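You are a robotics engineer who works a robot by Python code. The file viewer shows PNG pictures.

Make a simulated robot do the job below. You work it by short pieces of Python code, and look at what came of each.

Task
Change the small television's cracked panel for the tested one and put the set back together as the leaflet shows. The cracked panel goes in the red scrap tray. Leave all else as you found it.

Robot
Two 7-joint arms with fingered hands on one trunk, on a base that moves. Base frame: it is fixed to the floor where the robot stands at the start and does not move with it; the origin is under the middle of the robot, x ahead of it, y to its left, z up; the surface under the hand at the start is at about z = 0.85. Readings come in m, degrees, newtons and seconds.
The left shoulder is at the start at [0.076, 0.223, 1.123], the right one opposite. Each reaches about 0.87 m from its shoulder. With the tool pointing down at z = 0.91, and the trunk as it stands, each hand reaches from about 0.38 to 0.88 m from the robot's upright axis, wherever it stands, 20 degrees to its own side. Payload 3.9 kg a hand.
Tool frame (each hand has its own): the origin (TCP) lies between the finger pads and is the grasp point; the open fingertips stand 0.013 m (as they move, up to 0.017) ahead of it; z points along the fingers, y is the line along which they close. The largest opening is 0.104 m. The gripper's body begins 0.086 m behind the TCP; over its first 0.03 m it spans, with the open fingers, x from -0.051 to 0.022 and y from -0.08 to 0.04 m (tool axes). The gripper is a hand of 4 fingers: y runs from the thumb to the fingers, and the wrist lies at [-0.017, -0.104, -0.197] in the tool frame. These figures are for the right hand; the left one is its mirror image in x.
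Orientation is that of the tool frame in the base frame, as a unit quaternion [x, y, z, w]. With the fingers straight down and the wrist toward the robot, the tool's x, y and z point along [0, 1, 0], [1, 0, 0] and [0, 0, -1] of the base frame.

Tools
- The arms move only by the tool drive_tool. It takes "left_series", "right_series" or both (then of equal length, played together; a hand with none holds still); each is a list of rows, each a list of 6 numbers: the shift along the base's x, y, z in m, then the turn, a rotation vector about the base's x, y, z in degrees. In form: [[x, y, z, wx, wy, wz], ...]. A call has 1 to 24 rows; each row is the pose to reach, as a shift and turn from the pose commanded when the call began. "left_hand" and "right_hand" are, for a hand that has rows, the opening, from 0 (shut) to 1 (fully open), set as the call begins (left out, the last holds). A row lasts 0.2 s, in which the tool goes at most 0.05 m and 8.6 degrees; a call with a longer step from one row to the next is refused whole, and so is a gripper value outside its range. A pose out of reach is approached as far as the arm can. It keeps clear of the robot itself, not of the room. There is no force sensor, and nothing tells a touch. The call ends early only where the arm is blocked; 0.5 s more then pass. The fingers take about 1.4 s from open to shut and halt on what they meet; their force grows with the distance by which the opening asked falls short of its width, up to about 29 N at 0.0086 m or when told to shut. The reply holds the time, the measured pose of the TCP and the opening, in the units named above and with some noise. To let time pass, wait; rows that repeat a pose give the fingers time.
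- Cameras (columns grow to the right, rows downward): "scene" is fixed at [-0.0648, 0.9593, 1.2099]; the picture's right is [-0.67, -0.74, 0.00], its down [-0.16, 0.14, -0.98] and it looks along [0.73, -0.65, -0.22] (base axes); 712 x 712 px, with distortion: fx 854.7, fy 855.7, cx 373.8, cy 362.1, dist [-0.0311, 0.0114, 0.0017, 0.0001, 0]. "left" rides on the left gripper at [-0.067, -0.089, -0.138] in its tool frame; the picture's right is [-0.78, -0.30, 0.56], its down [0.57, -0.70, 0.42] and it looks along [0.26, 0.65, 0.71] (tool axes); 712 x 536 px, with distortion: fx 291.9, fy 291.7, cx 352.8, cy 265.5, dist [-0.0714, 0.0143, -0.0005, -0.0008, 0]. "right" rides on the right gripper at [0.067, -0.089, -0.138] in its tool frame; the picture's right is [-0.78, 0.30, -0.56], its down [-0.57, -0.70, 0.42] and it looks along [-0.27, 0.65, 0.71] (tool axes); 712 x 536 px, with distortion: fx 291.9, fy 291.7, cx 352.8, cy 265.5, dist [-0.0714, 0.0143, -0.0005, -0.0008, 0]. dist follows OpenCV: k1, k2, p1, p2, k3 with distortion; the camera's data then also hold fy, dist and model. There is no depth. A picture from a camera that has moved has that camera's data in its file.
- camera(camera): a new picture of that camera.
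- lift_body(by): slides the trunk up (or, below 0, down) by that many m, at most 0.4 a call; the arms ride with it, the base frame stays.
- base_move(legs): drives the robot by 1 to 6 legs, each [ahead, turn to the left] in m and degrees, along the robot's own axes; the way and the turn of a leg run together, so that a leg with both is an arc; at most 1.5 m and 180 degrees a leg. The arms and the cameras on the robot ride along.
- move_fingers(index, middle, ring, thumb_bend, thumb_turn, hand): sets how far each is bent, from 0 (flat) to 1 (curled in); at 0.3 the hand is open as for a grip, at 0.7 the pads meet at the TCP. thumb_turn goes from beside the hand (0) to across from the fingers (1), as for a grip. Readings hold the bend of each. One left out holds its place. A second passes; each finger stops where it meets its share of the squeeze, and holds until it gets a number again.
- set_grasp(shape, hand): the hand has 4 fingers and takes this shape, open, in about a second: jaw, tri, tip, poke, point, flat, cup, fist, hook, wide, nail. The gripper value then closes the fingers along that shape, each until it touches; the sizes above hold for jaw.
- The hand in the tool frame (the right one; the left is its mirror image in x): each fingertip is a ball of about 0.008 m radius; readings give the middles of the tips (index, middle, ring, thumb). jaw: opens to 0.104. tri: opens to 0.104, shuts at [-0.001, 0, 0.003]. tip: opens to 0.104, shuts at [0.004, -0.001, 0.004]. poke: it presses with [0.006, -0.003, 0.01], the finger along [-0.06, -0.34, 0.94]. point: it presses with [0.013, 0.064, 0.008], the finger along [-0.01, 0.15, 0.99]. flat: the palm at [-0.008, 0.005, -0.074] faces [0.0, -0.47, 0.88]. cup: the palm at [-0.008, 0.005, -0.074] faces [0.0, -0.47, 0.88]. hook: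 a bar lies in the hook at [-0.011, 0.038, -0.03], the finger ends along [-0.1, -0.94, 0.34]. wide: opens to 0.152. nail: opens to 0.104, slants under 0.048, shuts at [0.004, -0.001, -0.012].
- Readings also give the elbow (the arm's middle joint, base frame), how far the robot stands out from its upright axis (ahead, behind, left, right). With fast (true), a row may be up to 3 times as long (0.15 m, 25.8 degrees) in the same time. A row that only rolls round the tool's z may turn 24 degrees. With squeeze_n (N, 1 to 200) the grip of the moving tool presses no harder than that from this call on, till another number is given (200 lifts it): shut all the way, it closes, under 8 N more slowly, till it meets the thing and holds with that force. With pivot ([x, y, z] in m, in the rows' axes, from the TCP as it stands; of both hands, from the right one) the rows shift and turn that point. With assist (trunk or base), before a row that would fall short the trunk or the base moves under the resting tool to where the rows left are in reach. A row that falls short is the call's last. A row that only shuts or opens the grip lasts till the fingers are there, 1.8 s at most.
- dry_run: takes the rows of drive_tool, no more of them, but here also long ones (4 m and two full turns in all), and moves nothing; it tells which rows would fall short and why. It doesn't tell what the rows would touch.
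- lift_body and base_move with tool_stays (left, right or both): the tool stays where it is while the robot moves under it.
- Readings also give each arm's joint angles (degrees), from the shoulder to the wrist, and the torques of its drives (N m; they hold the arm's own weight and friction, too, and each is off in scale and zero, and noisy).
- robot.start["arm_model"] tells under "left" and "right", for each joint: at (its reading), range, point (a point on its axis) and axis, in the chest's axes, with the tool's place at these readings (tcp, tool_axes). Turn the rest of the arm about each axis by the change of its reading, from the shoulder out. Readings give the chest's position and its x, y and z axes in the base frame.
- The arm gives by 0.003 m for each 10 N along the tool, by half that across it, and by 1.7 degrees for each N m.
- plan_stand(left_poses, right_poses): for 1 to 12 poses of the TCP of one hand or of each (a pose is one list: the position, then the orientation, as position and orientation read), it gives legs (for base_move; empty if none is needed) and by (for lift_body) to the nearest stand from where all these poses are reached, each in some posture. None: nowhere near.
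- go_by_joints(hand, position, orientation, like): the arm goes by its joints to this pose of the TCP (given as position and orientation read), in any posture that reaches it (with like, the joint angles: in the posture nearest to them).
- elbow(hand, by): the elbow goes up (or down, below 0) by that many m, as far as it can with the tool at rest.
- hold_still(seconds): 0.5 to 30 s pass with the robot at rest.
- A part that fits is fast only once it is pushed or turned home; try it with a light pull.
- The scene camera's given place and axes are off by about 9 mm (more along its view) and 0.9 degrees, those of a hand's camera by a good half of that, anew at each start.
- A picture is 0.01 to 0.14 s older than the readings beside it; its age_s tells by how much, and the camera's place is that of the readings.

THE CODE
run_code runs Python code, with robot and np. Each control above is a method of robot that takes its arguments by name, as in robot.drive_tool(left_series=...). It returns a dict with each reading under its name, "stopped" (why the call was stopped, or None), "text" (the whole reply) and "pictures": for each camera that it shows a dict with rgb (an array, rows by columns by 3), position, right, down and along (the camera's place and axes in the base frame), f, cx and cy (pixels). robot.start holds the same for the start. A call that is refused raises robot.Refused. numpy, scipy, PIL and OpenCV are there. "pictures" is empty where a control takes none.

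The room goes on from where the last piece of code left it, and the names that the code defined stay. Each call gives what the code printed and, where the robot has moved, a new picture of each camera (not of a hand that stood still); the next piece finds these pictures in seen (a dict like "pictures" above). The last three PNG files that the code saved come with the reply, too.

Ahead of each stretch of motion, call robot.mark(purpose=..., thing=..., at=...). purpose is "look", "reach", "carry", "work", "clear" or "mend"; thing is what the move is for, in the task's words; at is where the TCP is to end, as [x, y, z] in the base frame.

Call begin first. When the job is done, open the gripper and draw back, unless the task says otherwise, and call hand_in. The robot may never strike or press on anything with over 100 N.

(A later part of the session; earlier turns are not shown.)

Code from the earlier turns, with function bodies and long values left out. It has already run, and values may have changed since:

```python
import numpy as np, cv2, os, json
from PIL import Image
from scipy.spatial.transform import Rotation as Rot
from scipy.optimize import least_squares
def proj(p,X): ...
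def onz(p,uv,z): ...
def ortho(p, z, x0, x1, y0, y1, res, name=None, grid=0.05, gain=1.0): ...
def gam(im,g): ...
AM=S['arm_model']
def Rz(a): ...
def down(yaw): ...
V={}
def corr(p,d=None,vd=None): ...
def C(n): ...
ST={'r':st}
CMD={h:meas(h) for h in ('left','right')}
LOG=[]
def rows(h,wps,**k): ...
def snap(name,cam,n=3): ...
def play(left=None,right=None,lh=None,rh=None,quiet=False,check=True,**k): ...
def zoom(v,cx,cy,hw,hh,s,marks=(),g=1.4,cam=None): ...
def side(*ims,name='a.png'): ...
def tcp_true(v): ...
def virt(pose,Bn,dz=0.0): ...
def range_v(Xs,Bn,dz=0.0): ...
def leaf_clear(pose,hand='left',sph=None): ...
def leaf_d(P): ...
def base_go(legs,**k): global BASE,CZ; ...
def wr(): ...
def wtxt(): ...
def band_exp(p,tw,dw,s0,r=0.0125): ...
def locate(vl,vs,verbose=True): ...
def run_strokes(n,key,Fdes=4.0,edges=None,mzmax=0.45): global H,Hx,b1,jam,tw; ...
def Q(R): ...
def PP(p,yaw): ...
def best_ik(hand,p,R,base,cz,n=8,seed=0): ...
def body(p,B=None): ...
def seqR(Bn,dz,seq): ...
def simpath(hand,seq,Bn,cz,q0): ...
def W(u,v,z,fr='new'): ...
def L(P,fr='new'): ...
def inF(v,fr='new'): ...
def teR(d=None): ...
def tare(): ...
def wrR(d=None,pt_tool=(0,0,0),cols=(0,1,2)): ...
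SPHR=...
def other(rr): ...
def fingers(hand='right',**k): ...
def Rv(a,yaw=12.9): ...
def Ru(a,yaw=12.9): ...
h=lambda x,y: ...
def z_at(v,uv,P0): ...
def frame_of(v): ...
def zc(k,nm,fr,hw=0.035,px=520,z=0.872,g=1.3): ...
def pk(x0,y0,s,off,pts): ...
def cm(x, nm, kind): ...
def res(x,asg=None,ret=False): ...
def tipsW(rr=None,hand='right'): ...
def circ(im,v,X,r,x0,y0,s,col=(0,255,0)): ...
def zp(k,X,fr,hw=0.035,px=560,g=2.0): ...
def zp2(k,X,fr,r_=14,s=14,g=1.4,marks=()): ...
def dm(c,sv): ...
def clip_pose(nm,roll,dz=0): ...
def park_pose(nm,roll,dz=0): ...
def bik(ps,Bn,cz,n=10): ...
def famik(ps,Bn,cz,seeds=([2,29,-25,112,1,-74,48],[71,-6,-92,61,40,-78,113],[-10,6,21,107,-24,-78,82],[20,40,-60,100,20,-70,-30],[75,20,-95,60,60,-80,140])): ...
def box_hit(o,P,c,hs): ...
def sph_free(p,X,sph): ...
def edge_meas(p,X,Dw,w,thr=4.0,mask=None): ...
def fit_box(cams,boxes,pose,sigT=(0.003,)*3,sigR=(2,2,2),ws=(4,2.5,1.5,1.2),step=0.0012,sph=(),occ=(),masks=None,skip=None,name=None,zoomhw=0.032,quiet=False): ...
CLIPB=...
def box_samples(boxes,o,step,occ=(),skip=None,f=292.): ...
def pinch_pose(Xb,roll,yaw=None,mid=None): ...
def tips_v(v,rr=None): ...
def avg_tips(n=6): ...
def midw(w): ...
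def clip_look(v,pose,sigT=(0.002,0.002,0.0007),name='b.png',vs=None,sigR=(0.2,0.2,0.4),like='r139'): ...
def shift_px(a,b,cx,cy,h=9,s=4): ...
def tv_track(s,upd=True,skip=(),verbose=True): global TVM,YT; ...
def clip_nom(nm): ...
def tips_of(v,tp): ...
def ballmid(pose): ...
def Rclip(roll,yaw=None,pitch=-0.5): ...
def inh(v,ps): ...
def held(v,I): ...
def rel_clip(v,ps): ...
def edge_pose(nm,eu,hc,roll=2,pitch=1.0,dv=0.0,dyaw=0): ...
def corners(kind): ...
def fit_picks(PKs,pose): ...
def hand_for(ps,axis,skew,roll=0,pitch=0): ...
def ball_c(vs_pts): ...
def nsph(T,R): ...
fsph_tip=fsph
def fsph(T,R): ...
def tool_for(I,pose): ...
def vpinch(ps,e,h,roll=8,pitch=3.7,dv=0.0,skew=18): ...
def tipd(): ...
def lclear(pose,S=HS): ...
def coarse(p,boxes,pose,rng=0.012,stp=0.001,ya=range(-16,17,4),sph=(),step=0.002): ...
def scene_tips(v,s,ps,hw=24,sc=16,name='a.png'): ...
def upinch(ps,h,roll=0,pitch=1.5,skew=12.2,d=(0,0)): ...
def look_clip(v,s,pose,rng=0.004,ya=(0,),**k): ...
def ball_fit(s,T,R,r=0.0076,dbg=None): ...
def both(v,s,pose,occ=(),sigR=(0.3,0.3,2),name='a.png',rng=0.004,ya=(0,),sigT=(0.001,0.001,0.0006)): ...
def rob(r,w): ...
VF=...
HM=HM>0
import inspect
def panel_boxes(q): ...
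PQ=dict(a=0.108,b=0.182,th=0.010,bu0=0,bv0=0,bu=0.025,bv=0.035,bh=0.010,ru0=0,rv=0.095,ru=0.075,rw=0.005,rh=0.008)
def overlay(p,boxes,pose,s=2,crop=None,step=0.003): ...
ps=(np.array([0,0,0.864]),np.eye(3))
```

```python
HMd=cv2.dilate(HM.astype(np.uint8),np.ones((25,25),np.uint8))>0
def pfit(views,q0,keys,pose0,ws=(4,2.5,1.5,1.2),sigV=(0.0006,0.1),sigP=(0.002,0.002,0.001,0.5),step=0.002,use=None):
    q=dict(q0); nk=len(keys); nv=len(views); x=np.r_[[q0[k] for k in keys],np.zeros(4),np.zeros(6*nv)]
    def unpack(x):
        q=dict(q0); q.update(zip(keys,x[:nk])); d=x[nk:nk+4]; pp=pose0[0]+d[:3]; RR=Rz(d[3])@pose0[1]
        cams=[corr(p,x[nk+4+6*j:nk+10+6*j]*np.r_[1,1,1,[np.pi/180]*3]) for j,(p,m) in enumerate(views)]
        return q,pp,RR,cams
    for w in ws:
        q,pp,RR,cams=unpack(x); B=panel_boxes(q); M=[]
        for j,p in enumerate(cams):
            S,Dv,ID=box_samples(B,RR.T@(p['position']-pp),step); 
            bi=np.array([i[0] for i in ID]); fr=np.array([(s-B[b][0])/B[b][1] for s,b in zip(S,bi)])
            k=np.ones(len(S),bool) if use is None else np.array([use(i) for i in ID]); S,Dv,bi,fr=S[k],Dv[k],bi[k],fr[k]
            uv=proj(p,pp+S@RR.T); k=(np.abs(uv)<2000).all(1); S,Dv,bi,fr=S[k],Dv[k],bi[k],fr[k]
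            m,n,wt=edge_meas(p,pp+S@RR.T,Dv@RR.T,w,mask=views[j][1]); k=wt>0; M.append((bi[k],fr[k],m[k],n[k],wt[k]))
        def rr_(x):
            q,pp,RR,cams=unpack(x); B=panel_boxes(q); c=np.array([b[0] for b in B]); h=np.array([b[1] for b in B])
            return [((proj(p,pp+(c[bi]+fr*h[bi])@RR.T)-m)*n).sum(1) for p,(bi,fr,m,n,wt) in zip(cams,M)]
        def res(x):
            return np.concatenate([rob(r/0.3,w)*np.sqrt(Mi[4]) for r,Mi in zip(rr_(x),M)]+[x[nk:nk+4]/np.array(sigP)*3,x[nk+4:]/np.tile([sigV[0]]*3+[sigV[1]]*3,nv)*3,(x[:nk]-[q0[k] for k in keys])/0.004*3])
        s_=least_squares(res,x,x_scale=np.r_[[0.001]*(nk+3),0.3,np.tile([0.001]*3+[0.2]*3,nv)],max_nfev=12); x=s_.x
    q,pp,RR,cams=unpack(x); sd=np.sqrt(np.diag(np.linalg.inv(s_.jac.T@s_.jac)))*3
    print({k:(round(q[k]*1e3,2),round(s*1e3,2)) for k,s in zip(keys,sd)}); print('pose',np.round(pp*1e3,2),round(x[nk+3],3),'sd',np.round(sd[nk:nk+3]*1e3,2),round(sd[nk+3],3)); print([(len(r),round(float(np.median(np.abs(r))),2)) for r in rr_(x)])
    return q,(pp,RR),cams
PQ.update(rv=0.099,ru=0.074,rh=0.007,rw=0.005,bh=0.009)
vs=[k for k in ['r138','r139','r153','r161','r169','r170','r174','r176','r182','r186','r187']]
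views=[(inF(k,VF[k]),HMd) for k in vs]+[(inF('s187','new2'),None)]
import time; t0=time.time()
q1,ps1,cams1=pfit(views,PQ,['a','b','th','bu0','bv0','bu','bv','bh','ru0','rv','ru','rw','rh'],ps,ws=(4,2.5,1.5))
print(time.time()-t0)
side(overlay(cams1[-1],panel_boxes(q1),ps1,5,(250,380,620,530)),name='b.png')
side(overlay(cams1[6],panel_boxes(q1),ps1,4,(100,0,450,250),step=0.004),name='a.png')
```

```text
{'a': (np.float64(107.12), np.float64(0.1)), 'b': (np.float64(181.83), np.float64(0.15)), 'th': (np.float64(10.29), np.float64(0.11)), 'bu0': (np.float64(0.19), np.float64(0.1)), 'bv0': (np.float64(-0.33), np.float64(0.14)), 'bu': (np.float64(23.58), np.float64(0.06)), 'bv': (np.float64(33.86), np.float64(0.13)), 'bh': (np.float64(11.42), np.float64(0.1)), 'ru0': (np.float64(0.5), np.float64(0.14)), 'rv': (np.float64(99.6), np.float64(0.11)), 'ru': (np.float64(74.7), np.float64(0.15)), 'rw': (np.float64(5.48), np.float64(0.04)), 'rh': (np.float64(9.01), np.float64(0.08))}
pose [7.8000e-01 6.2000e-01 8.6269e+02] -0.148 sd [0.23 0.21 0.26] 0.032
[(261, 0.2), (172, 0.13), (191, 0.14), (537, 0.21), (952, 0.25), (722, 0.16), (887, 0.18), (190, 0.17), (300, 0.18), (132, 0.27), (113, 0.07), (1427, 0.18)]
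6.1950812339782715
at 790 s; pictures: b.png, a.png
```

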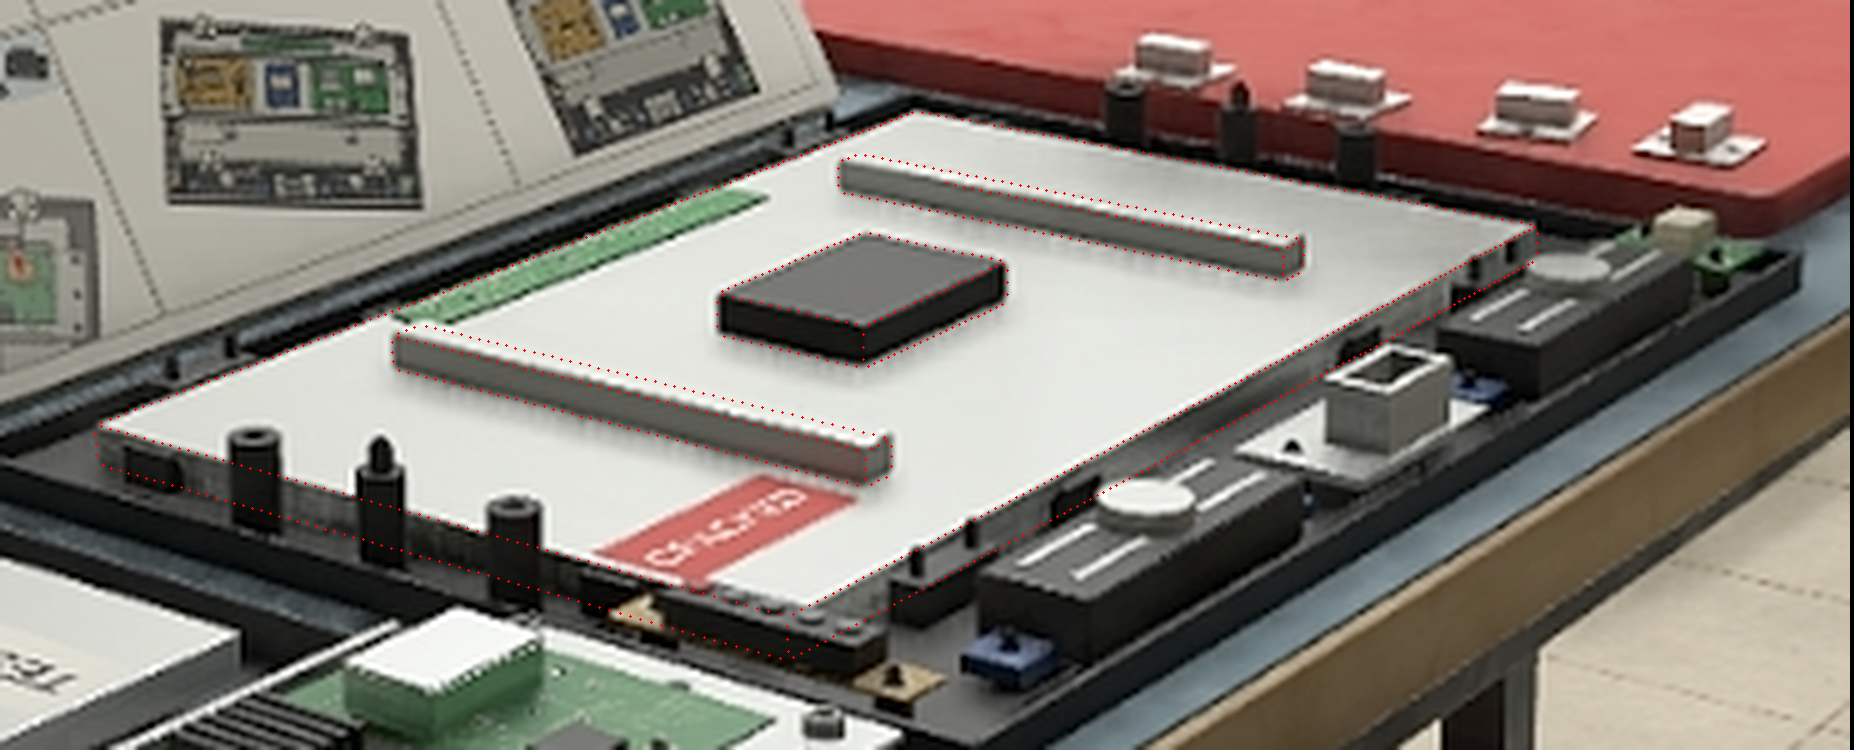

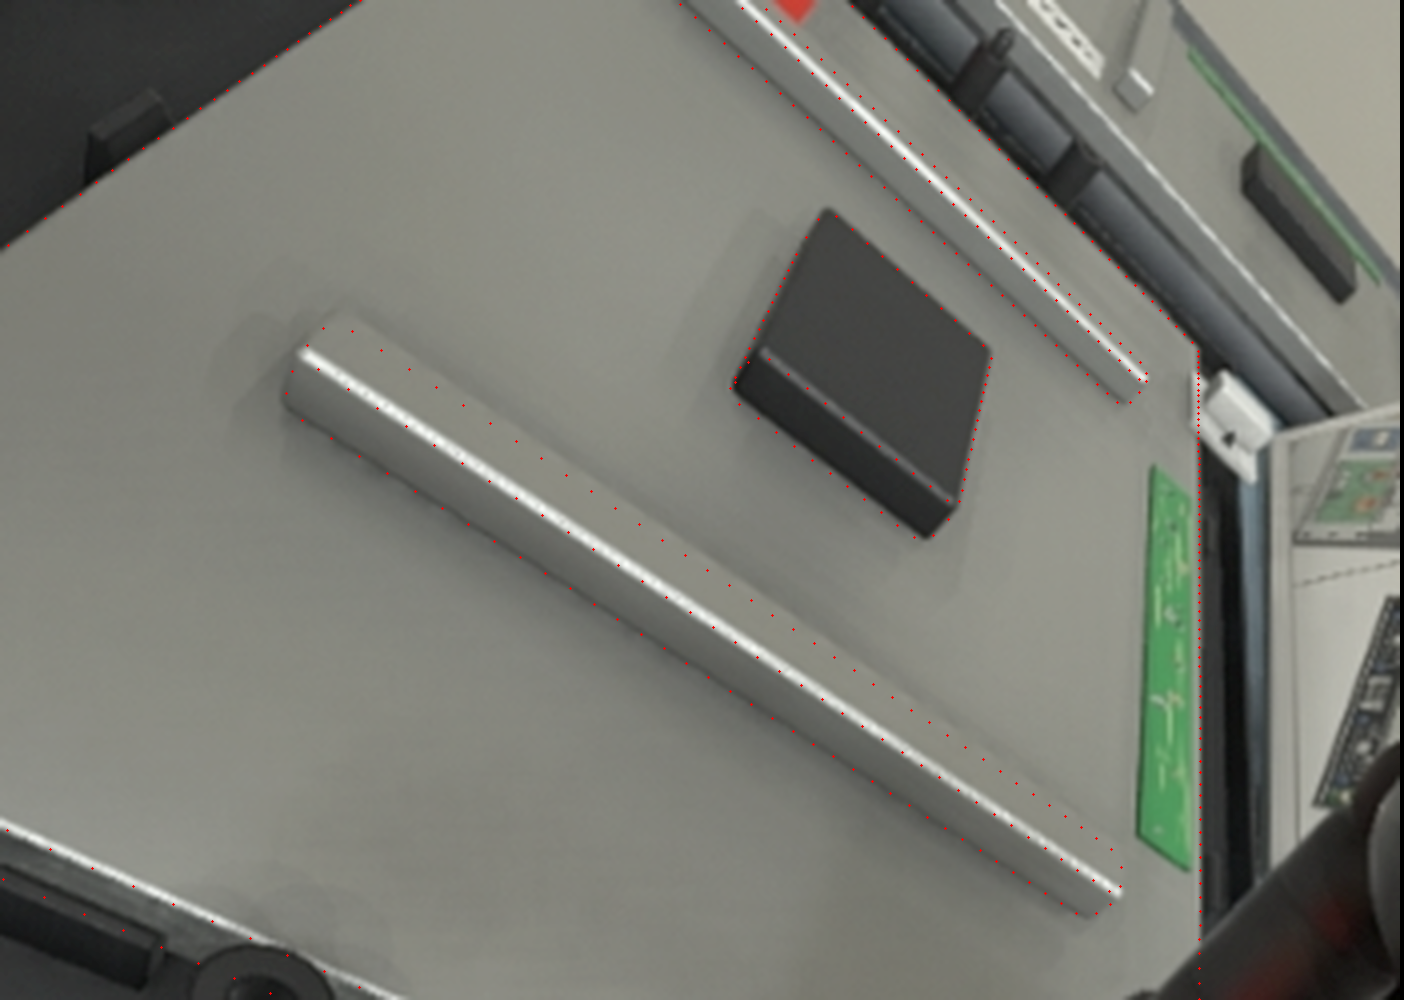

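```python
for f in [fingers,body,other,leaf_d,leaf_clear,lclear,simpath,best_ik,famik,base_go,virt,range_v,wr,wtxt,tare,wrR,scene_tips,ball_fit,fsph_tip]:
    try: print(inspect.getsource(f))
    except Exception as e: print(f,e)
import re
seenw=set()
for t in LOG:
    m=re.search(r'right_shape: (\w+)',t); f_=re.search(r'right_fingertips: (.*)',t); w_=re.search(r'right_width: ([\d.]+)',t); b_=re.search(r'right_bend: (.*)',t)
    if m and f_:
        key=(m.group(1),round(float(w_.group(1))*250))
        if key not in seenw: seenw.add(key); print(m.group(1),w_.group(1),b_.group(1),f_.group(1))
```

```text
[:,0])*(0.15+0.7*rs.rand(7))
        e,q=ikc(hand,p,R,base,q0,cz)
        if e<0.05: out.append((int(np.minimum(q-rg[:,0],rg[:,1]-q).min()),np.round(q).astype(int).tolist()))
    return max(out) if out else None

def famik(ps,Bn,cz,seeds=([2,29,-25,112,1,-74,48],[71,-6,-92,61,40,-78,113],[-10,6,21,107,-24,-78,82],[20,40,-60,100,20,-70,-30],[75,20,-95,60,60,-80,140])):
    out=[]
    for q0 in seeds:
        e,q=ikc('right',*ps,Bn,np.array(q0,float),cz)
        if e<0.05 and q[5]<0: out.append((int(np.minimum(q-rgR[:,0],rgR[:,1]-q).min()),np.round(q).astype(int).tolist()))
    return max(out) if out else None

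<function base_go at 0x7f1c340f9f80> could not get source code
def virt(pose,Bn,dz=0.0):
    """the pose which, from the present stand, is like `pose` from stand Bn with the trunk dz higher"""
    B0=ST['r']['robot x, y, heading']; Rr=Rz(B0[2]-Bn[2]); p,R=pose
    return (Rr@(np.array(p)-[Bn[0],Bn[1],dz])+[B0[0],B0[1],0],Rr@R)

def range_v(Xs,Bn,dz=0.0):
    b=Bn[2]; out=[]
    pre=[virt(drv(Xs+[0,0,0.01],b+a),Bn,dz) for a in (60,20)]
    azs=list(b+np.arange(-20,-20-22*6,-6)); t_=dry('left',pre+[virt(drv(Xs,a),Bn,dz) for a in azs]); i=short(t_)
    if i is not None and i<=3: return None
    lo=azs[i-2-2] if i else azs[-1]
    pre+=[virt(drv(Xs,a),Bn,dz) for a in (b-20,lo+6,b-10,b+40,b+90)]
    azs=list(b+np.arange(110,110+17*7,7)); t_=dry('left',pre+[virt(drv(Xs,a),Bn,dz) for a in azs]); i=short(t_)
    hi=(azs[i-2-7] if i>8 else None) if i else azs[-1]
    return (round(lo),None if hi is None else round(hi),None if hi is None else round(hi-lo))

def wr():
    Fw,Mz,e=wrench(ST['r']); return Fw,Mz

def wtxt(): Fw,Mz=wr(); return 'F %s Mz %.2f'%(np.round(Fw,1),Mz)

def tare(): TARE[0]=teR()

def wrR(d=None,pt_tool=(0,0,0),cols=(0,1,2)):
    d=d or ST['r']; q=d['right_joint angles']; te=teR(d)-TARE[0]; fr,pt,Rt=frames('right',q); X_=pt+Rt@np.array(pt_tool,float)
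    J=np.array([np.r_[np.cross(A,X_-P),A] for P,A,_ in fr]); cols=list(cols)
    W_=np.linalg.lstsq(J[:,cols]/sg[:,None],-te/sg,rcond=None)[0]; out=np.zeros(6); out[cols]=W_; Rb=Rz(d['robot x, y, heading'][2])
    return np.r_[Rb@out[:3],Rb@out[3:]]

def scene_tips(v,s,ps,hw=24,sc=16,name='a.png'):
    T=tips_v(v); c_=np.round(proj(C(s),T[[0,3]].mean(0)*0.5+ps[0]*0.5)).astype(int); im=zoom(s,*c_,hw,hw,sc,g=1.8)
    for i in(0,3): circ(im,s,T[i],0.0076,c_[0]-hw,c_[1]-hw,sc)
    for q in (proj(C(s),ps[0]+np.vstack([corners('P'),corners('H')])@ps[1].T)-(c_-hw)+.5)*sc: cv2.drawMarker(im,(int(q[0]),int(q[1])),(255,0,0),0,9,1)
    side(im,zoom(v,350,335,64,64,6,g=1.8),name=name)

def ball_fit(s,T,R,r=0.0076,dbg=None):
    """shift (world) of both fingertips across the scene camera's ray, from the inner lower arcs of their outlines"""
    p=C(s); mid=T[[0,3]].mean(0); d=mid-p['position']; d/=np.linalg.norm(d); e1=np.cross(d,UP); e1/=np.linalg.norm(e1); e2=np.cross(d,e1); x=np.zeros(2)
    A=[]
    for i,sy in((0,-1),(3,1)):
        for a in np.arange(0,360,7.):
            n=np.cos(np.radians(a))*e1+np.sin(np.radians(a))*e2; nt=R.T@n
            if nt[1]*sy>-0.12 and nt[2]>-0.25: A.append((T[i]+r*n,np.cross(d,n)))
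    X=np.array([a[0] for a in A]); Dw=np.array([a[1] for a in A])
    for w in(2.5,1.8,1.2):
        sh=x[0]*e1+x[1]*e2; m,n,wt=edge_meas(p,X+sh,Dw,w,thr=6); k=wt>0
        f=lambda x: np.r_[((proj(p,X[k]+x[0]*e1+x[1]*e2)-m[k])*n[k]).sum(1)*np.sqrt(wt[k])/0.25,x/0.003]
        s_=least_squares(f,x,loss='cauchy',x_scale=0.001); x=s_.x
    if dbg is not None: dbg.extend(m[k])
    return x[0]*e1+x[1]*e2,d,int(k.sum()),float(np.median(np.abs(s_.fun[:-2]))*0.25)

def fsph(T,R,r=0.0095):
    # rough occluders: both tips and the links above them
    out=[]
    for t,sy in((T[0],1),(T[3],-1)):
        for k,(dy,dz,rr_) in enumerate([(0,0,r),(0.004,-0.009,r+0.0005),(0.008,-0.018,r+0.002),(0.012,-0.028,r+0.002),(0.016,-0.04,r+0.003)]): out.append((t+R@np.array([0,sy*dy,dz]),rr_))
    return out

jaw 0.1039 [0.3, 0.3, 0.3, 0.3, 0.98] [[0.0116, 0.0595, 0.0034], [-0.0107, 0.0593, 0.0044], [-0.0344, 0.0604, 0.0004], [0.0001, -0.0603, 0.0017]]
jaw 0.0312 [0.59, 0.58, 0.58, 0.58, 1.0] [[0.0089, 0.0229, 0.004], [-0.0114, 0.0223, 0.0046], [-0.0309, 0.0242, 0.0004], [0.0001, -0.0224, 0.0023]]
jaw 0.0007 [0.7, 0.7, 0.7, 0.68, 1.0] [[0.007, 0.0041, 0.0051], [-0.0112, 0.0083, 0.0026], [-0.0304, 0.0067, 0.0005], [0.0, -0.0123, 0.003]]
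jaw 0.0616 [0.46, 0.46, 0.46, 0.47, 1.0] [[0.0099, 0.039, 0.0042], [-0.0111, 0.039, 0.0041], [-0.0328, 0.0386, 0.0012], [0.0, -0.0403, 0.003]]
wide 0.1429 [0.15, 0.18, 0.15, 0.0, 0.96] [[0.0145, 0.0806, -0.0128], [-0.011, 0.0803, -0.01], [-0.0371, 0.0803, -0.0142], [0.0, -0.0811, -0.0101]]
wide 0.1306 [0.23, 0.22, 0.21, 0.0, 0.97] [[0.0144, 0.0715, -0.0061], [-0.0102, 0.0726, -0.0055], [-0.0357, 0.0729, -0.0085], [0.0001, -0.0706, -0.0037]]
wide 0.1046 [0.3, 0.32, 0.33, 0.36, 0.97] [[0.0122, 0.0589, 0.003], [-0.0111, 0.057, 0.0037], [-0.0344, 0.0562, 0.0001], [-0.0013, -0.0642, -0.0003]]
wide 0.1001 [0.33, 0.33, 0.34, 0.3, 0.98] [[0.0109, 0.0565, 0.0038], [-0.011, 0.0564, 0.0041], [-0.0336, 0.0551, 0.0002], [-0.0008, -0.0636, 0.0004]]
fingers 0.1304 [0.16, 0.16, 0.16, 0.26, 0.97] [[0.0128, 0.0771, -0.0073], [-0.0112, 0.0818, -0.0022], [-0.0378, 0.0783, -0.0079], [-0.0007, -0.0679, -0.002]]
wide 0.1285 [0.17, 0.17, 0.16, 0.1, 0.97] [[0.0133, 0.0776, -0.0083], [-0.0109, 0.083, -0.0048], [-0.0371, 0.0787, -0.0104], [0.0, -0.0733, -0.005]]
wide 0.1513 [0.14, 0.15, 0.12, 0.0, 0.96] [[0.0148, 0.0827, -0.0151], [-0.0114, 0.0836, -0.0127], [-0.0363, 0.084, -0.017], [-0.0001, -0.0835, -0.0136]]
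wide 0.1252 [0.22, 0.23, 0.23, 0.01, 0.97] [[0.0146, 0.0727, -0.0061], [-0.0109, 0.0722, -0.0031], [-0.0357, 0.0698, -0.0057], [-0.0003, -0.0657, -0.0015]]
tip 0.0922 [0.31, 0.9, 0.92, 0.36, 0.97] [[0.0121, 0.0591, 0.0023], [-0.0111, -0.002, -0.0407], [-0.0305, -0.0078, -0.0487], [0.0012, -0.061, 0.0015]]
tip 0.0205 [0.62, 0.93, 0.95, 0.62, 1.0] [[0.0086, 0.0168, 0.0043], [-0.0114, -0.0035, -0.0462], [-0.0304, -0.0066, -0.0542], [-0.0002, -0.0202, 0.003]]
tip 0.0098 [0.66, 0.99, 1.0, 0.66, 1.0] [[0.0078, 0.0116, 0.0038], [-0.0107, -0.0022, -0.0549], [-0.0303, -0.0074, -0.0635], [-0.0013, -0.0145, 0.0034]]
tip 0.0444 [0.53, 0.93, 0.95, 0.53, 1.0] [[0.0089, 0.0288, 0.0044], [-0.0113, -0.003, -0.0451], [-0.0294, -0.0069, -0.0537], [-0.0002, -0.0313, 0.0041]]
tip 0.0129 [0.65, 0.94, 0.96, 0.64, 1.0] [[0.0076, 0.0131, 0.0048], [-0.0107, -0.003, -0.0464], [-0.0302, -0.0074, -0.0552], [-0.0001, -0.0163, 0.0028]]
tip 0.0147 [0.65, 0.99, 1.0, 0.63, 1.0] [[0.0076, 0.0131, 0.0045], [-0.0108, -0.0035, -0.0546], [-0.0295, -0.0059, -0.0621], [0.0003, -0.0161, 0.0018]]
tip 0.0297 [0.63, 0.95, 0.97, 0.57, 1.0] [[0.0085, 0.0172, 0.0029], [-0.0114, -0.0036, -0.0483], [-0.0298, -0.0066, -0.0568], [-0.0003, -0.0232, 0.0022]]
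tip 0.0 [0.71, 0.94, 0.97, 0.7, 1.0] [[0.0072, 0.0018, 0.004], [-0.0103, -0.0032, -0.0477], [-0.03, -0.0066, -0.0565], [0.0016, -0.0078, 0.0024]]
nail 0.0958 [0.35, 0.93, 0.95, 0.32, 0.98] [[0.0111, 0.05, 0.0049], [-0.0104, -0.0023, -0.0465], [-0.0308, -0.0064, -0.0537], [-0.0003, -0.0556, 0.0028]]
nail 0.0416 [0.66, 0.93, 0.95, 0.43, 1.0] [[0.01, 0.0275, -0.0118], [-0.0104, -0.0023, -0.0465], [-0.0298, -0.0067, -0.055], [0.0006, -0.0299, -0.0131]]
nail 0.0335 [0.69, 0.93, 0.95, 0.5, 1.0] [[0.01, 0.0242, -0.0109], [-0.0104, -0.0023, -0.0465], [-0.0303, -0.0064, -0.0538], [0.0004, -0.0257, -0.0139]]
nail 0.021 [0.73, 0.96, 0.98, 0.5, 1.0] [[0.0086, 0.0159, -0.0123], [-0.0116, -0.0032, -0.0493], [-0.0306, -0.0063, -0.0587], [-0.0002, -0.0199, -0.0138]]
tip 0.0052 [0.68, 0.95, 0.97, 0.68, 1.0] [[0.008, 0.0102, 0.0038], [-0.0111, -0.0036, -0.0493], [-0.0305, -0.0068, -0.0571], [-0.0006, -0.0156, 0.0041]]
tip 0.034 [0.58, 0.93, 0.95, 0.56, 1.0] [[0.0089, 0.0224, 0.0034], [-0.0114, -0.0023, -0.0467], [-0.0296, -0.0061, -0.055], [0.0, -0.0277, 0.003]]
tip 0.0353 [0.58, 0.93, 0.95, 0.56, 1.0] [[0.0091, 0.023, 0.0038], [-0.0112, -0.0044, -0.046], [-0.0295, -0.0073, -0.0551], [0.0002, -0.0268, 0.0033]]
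at 790 s; pictures: none, as the robot has not moved
```

```python
PQ=dict(a=0.1071,b=0.1818,th=0.010,bu0=0,bv0=0,bu=0.0237,bv=0.0339,bh=0.0115,ru0=0,rv=0.0996,ru=0.0747,rw=0.0056,rh=0.009)
PB=panel_boxes(PQ)
PSEAT=(ps1[0].copy(),-0.148)   # cracked panel in the set frame
pt0=(np.array([0.783,0.588,0.872]),Rz(98.0))
side(overlay(C('s188'),PB,pt0,4,(0,430,330,620)),name='a.png')
print(onz(C('s188'),[[260/2,1163/2],[595/2,1013/2],[200/2,890/2]],0.872),onz(C('s188'),[[260/2,1163/2],[595/2,1013/2],[200/2,890/2]],0.864))
side(ortho(inF('s188'),0.865,-0.2,0.45,-0.7,-0.15,0.0007),name='b.png')
```

```text
[[0.58042768 0.66999954 0.872     ]
 [0.61604341 0.45891123 0.872     ]
 [0.96641638 0.51941271 0.872     ]] [[0.59549299 0.66310381 0.864     ]
 [0.63192771 0.44716151 0.864     ]
 [0.99035751 0.50905423 0.864     ]]
at 790 s; pictures: a.png, b.png
```

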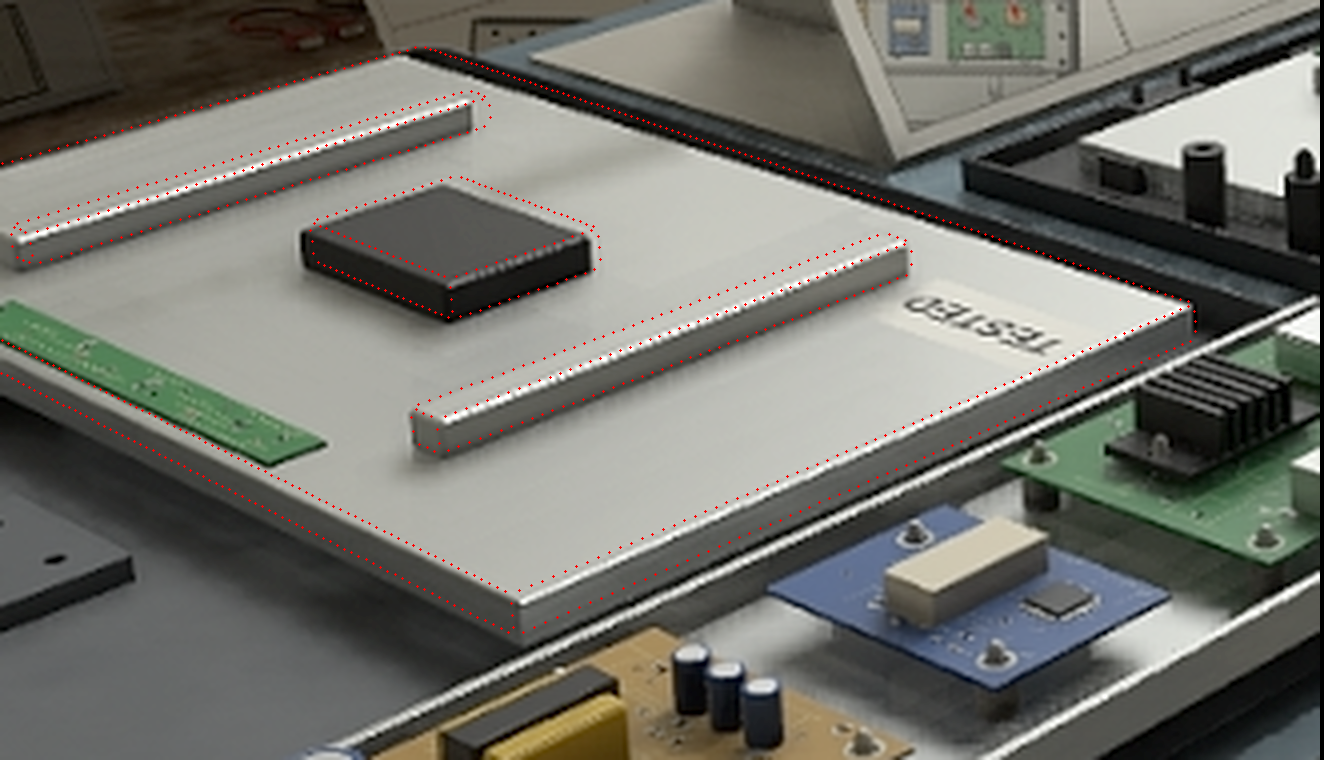

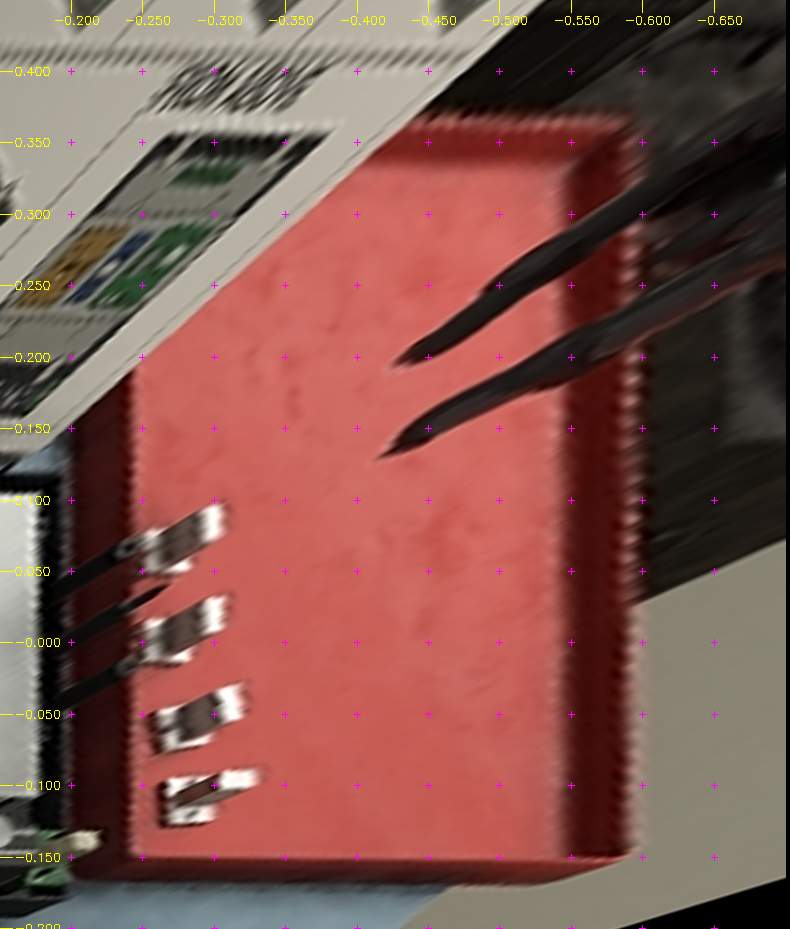

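```python
pt1=fit_box([C('s188')],PB,(np.array([0.781,0.592,0.871]),Rz(99.5)),sigT=(0.005,0.005,0.004),sigR=(0.3,0.3,2),ws=(6,4,2.5,1.5),step=0.003)
print(pt1[0],Rot.from_matrix(pt1[1]).as_euler('xyz',degrees=True))
pt2=fit_box([C('s188'),C('r182'),C('r174'),C('r170')],PB,pt1,sigT=(0.005,0.005,0.004),sigR=(0.3,0.3,2),ws=(3,2.5,1.5),step=0.003,masks=[None,HMd,HMd,HMd])
print(pt2[0],Rot.from_matrix(pt2[1]).as_euler('xyz',degrees=True))
side(overlay(C('s188'),PB,pt2,3,(0,430,330,620)),overlay(C('r182'),PB,pt2,2,(0,0,400,330)),name='a.png')
```

```text
d mm [2.05 3.06 1.47] deg [-0.01 -0.12 -0.16] sd [0.77 1.14 0.52 0.05 0.06 0.08] n/med [(874, 0.2)]
[0.77764572 0.59351508 0.87246954] [-1.39475403e-02 -1.17079944e-01  9.93406255e+01]
d mm [-1.34 -1.85 -0.76] deg [ 0.    0.04 -0.28] sd [0.05 0.14 0.06 0.03 0.04 0.03] n/med [(886, 0.26), (245, 0.13), (684, 0.68), (529, 0.45)]
[0.7796874  0.5924898  0.87170374] [-1.05637375e-02 -7.71315949e-02  9.90580118e+01]
at 790 s; pictures: a.png
```

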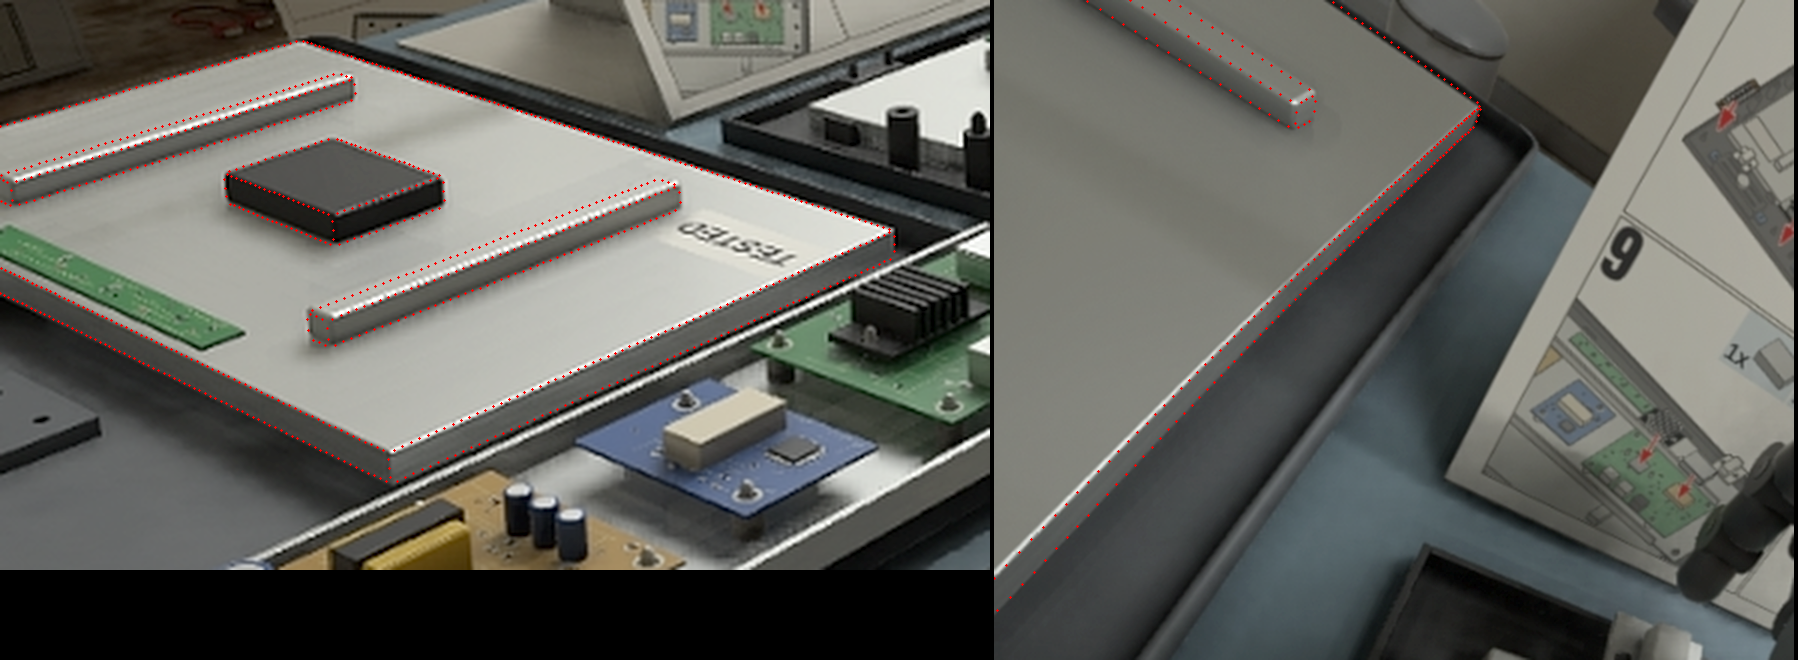

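```python
PT=(pt2[0].copy(),99.06)
B0=ST['r']['robot x, y, heading']; q0=ST['r']['right_joint angles']; cz=ST['r']['chest position'][2]
print(AM['right']['range'])
tray=lambda u,z: W(u,-0.468,z)
for nm,y0,y1 in(('A-',YT,YT-90),('A+',YT,YT+90),('B',YT-90,YT)):
    seq=[CMD['right'],(W(0,0,0.92),down(y0)),(W(0,0,0.875),down(y0)),(W(0,0,0.92),down(y0)),(W(0,-0.25,0.92),down((y0*2+y1)/3)),(tray(0.05,0.92),down(y1)),(tray(0.05,0.876),down(y1))]
    print(nm,simpath('right',seq,B0,cz,q0))
for hd in(27.3,35,42,50,58):
  for cz_ in(1.272,1.2):
    Bn=[B0[0],B0[1],hd]
    for nm,y0,y1 in(('A',99,YT),('B',9,YT-90)):
        seq=[(W(0,0,0.95),down(YT)),(PT[0]+[0,0,0.06],down(y0)),(PT[0]+[0,0,0.012],down(y0)),(PT[0]+[0,0,0.07],down(y0)),(W(0,0.3,0.94),down((y0+y1)/2)),(W(0,0,0.92),down(y1)),(W(0,0,0.875),down(y1))]
        r=simpath('right',seq,Bn,cz_,q0); print(hd,cz_,nm,None if r is None else (r[0],r[1][2],r[1][-1]))
```

```text
[[-66.0, 170.0], [-23.0, 147.0], [-147.0, 147.0], [2.0, 144.0], [-164.0, 164.0], [-115.0, 115.0], [-172.0, 172.0]]
A- (18, [[-9, 84, -20, 103, 36, -42, 71], [16, 61, -44, 123, 17, -75, 78], [14, 58, -48, 117, 11, -70, 80], [15, 61, -44, 123, 16, -75, 78], [-21, 81, -11, 121, 25, -64, 94], [5, 74, -19, 79, 40, -85, 110], [7, 69, -23, 73, 37, -81, 111]])
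A+ None
B (2, [[-9, 84, -20, 103, 36, -42, 71], [57, 52, -74, 102, 65, -113, 170], [56, 49, -79, 97, 63, -108, 170], [58, 52, -74, 102, 65, -113, 170], [35, 97, -72, 122, 42, -75, 133], [29, 104, -88, 75, 15, 16, 99], [22, 97, -82, 71, 22, 14, 91]])
27.3 1.272 A None
27.3 1.272 B None
27.3 1.2 A None
27.3 1.2 B None
35 1.272 A None
35 1.272 B None
35 1.2 A None
35 1.2 B None
42 1.272 A None
42 1.272 B None
42 1.2 A None
42 1.2 B None
50 1.272 A None
50 1.272 B None
50 1.2 A None
50 1.2 B None
58 1.272 A (6, [55, 49, -56, 50, 102, -48, -44], [1, 114, -69, 131, -2, -46, 144])
58 1.272 B None
58 1.2 A None
58 1.2 B None
at 790 s; pictures: none, as the robot has not moved
```

```python
RP=Rv(-0.9,YT)@down(YT-0.15)
Pg=W(0.0008,0.0006,0.8745)
robot.mark(purpose='reach',thing='cracked panel',at=[round(float(x),4) for x in Pg])
rr=other(robot.set_grasp(shape='tri',hand='right')); print(rr['right_fingertips'],rr['right_bend'],rr['right_width'])
path=rows('right',[(W(0.03,-0.17,0.925),Rv(-0.4,YT)@down(5)),(W(0.001,-0.02,0.915),RP),(Pg+[0,0,0.022],RP,0.025),(Pg,RP,0.010)],v=0.042,rnd=0.7)
print(len(path),min(leaf_clear(p,'right',SPHR) for p in path))
play(right=path,rh=0.64,squeeze_n=200)
print(ST['r']['right_fingertips'],ST['r']['right_bend'])
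snap('r189','right',3); snap('s189','scene',4); tare()
T=tips_v('r189'); print(np.round(L(T)*1e3,1))
side(zoom('s189',420,430,45,45,10,g=1.6),zoom('r189',356,300,150,150,3,g=1.4),name='a.png')
```

```text
[[0.012, 0.058, 0.0035], [-0.0109, 0.0551, 0.0038], [-0.0296, -0.0079, -0.0551], [0.0002, -0.0596, 0.0015]] [0.32, 0.33, 0.95, 0.34, 0.98] 0.0991
12 0.04004525186993989
right p [0.6942 0.1917 0.8762] err mm [0.5 0.3 1.7] deg [0.31 0.19 0.02] w 0.0651 q [12.0, 56.6, -44.8, 117.0, 9.8, -69.7, 78.0] tq [9.34, 6.76, 6.46, 3.64, -0.89, -0.09, -0.12]
t 793.3 stopped None chest [0.116, 0.1727, 1.2719]
[[0.0102, 0.04, 0.0046], [-0.0107, 0.0409, 0.0038], [-0.0296, -0.0079, -0.0551], [0.0002, -0.0421, 0.0024]] [0.45, 0.45, 0.95, 0.46, 0.99]
[[ 42.5  11.4 872. ]
 [ 43.4  -9.5 872.7]
 [ -6.3 -28.7 930.8]
 [-39.6   1.5 873.1]]
at 793 s; pictures: scene, right, a.png
```

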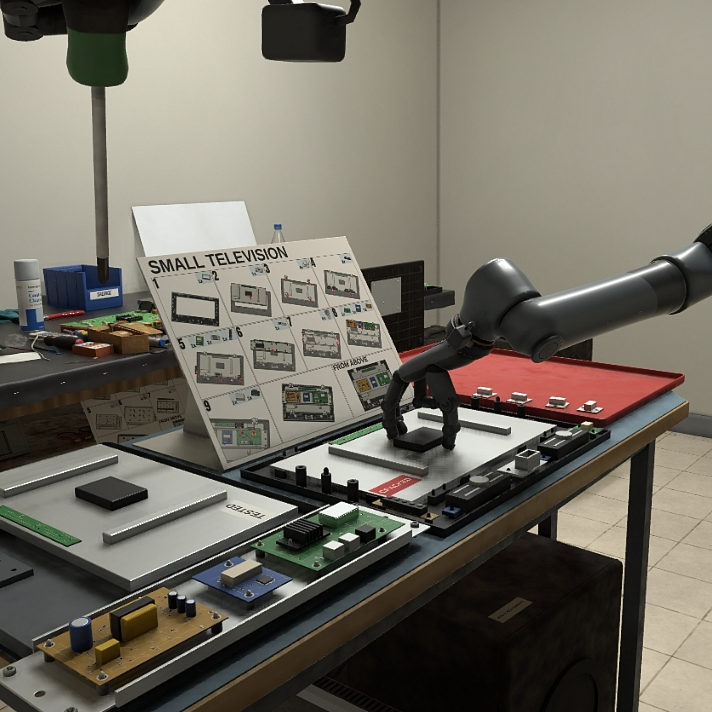

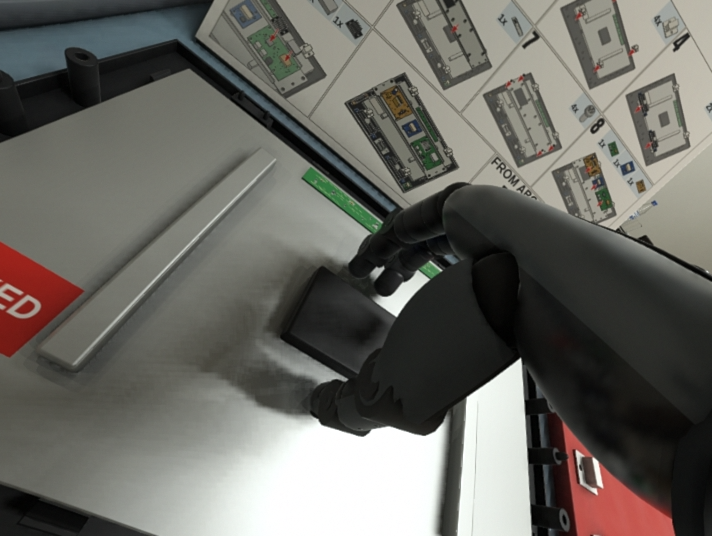

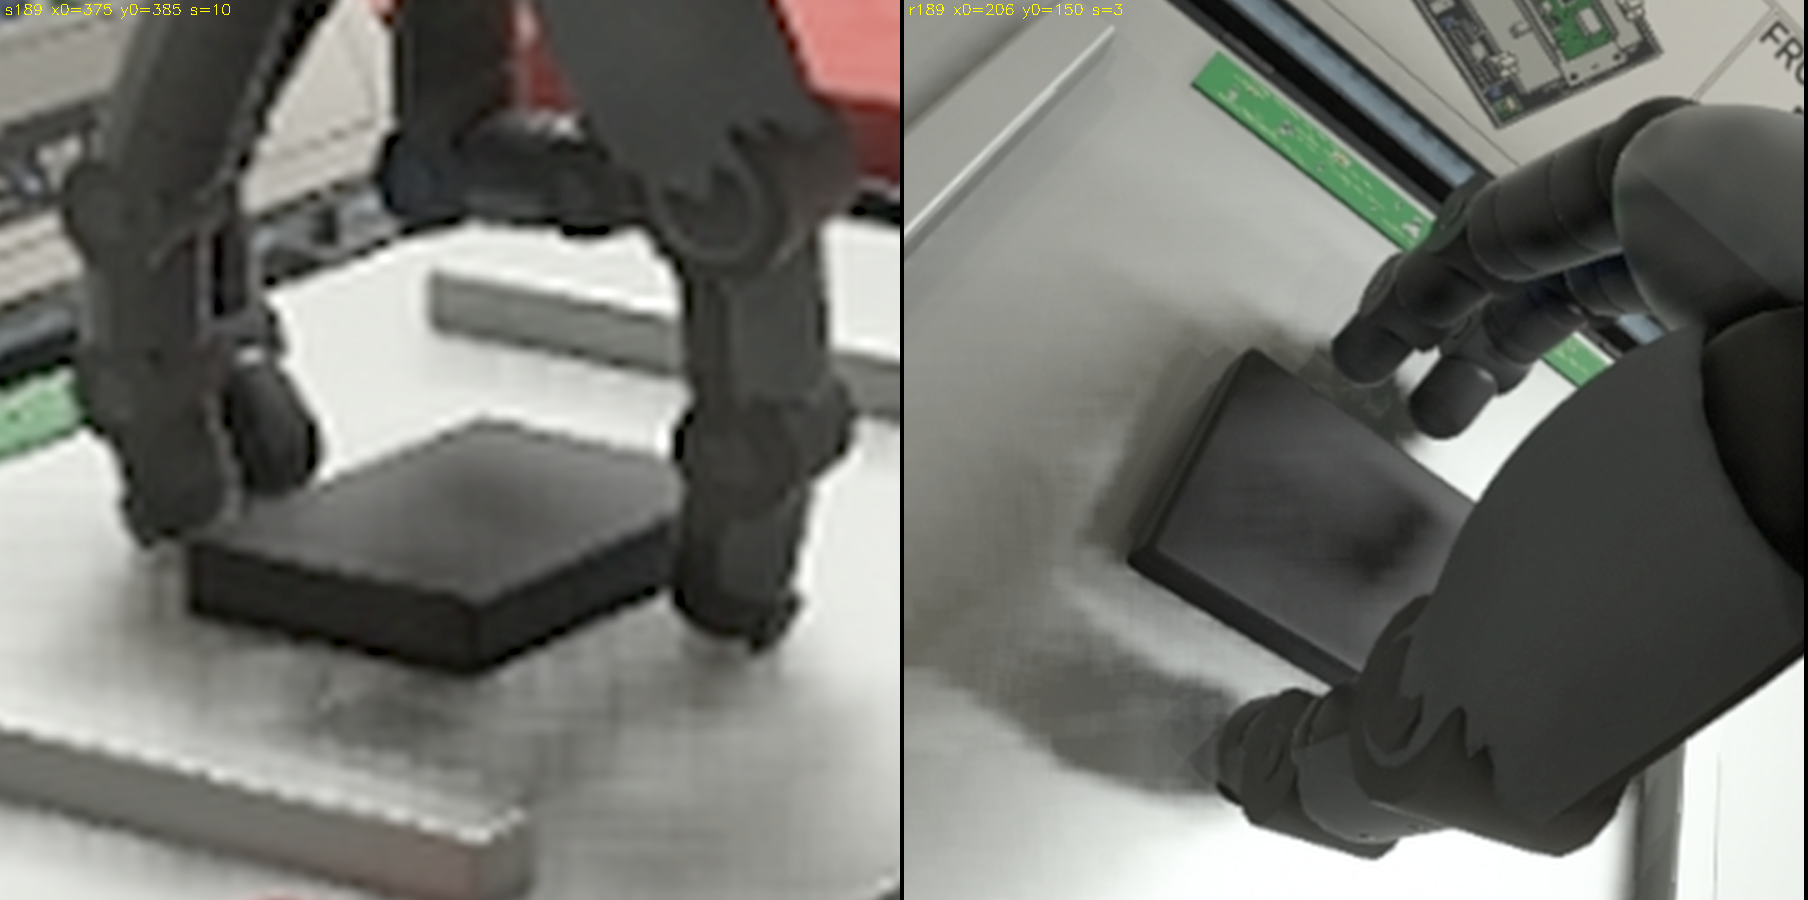

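```python
def hand_mask(v,grow=9):
    g=V[v]['rgb'].astype(float).mean(2); m=HM.copy(); m[225:440,300:470]|=False
    return cv2.dilate(m.astype(np.uint8),np.ones((grow,grow),np.uint8))>0
def tsph(v,rr=None):
    T=tips_v(v,rr); R=tcp_true(v)[1]; out=[]
    for t,sy in((T[0],1),(T[1],1),(T[3],-1)):
        for dy,dz,r_ in[(0,0,0.010),(0.004,-0.009,0.011),(0.008,-0.018,0.012),(0.012,-0.028,0.013),(0.016,-0.04,0.014)]: out.append((t+R@np.array([0,sy*dy,dz]),r_))
    return out
def pan_inhand(v,pose,s=None,ws=(3,2,1.3),sigT=(0.003,)*3,sigR=(1.5,1.5,1.5),name=None):
    cams=[C(v)]+([C(s)] if s else []); masks=[hand_mask(v)]+([None] if s else [])
    ps=fit_box(cams,PB,pose,sigT=sigT,sigR=sigR,ws=ws,step=0.002,sph=tsph(v),masks=masks)
    pt,Rt=tcp_true(v); rel_=(Rt.T@(ps[0]-pt),Rt.T@ps[1]); T=(tips_v(v)-ps[0])@ps[1]
    print('panel in set',np.round(L(ps[0])*1e3,1),np.round(Rot.from_matrix(Rz(-YT)@ps[1]).as_euler('xyz',degrees=True),2),'tips on panel',np.round(T[[0,1,3]]*1e3,1).tolist())
    if name: side(overlay(C(v),PB,ps,2,step=0.004),name=name)
    return ps,rel_
psC=(W(*PSEAT[0]),Rz(YT+PSEAT[1]))
a,relC=pan_inhand('r189',psC,name='a.png')
im=zoom('s189',425,432,36,24,20,g=1.8); T=tips_v('r189')
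for i in(0,1,3): circ(im,'s189',T[i],0.0076,425-36,432-24,20)
S,_,_=box_samples(PB[1:2],psC[1].T@(C('s189')['position']-psC[0]),0.003)
for q in (proj(C('s189'),psC[0]+S@psC[1].T)-[425-36,432-24]+.5)*20: cv2.circle(im,(int(q[0]),int(q[1])),2,(255,0,0),-1)
side(im,name='b.png')
```

```text
d mm [ 0.7   0.27 -0.07] deg [-0.21 -0.07 -0.08] sd [0.1  0.07 0.08 0.03 0.09 0.05] n/med [(473, 0.2)]
panel in set [  1.5   0.9 862.6] [-0.21 -0.07 -0.23] tips on panel [[41.0, 10.6, 9.4], [41.9, -10.3, 10.0], [-41.1, 0.5, 10.5]]
at 793 s; pictures: a.png, b.png
```

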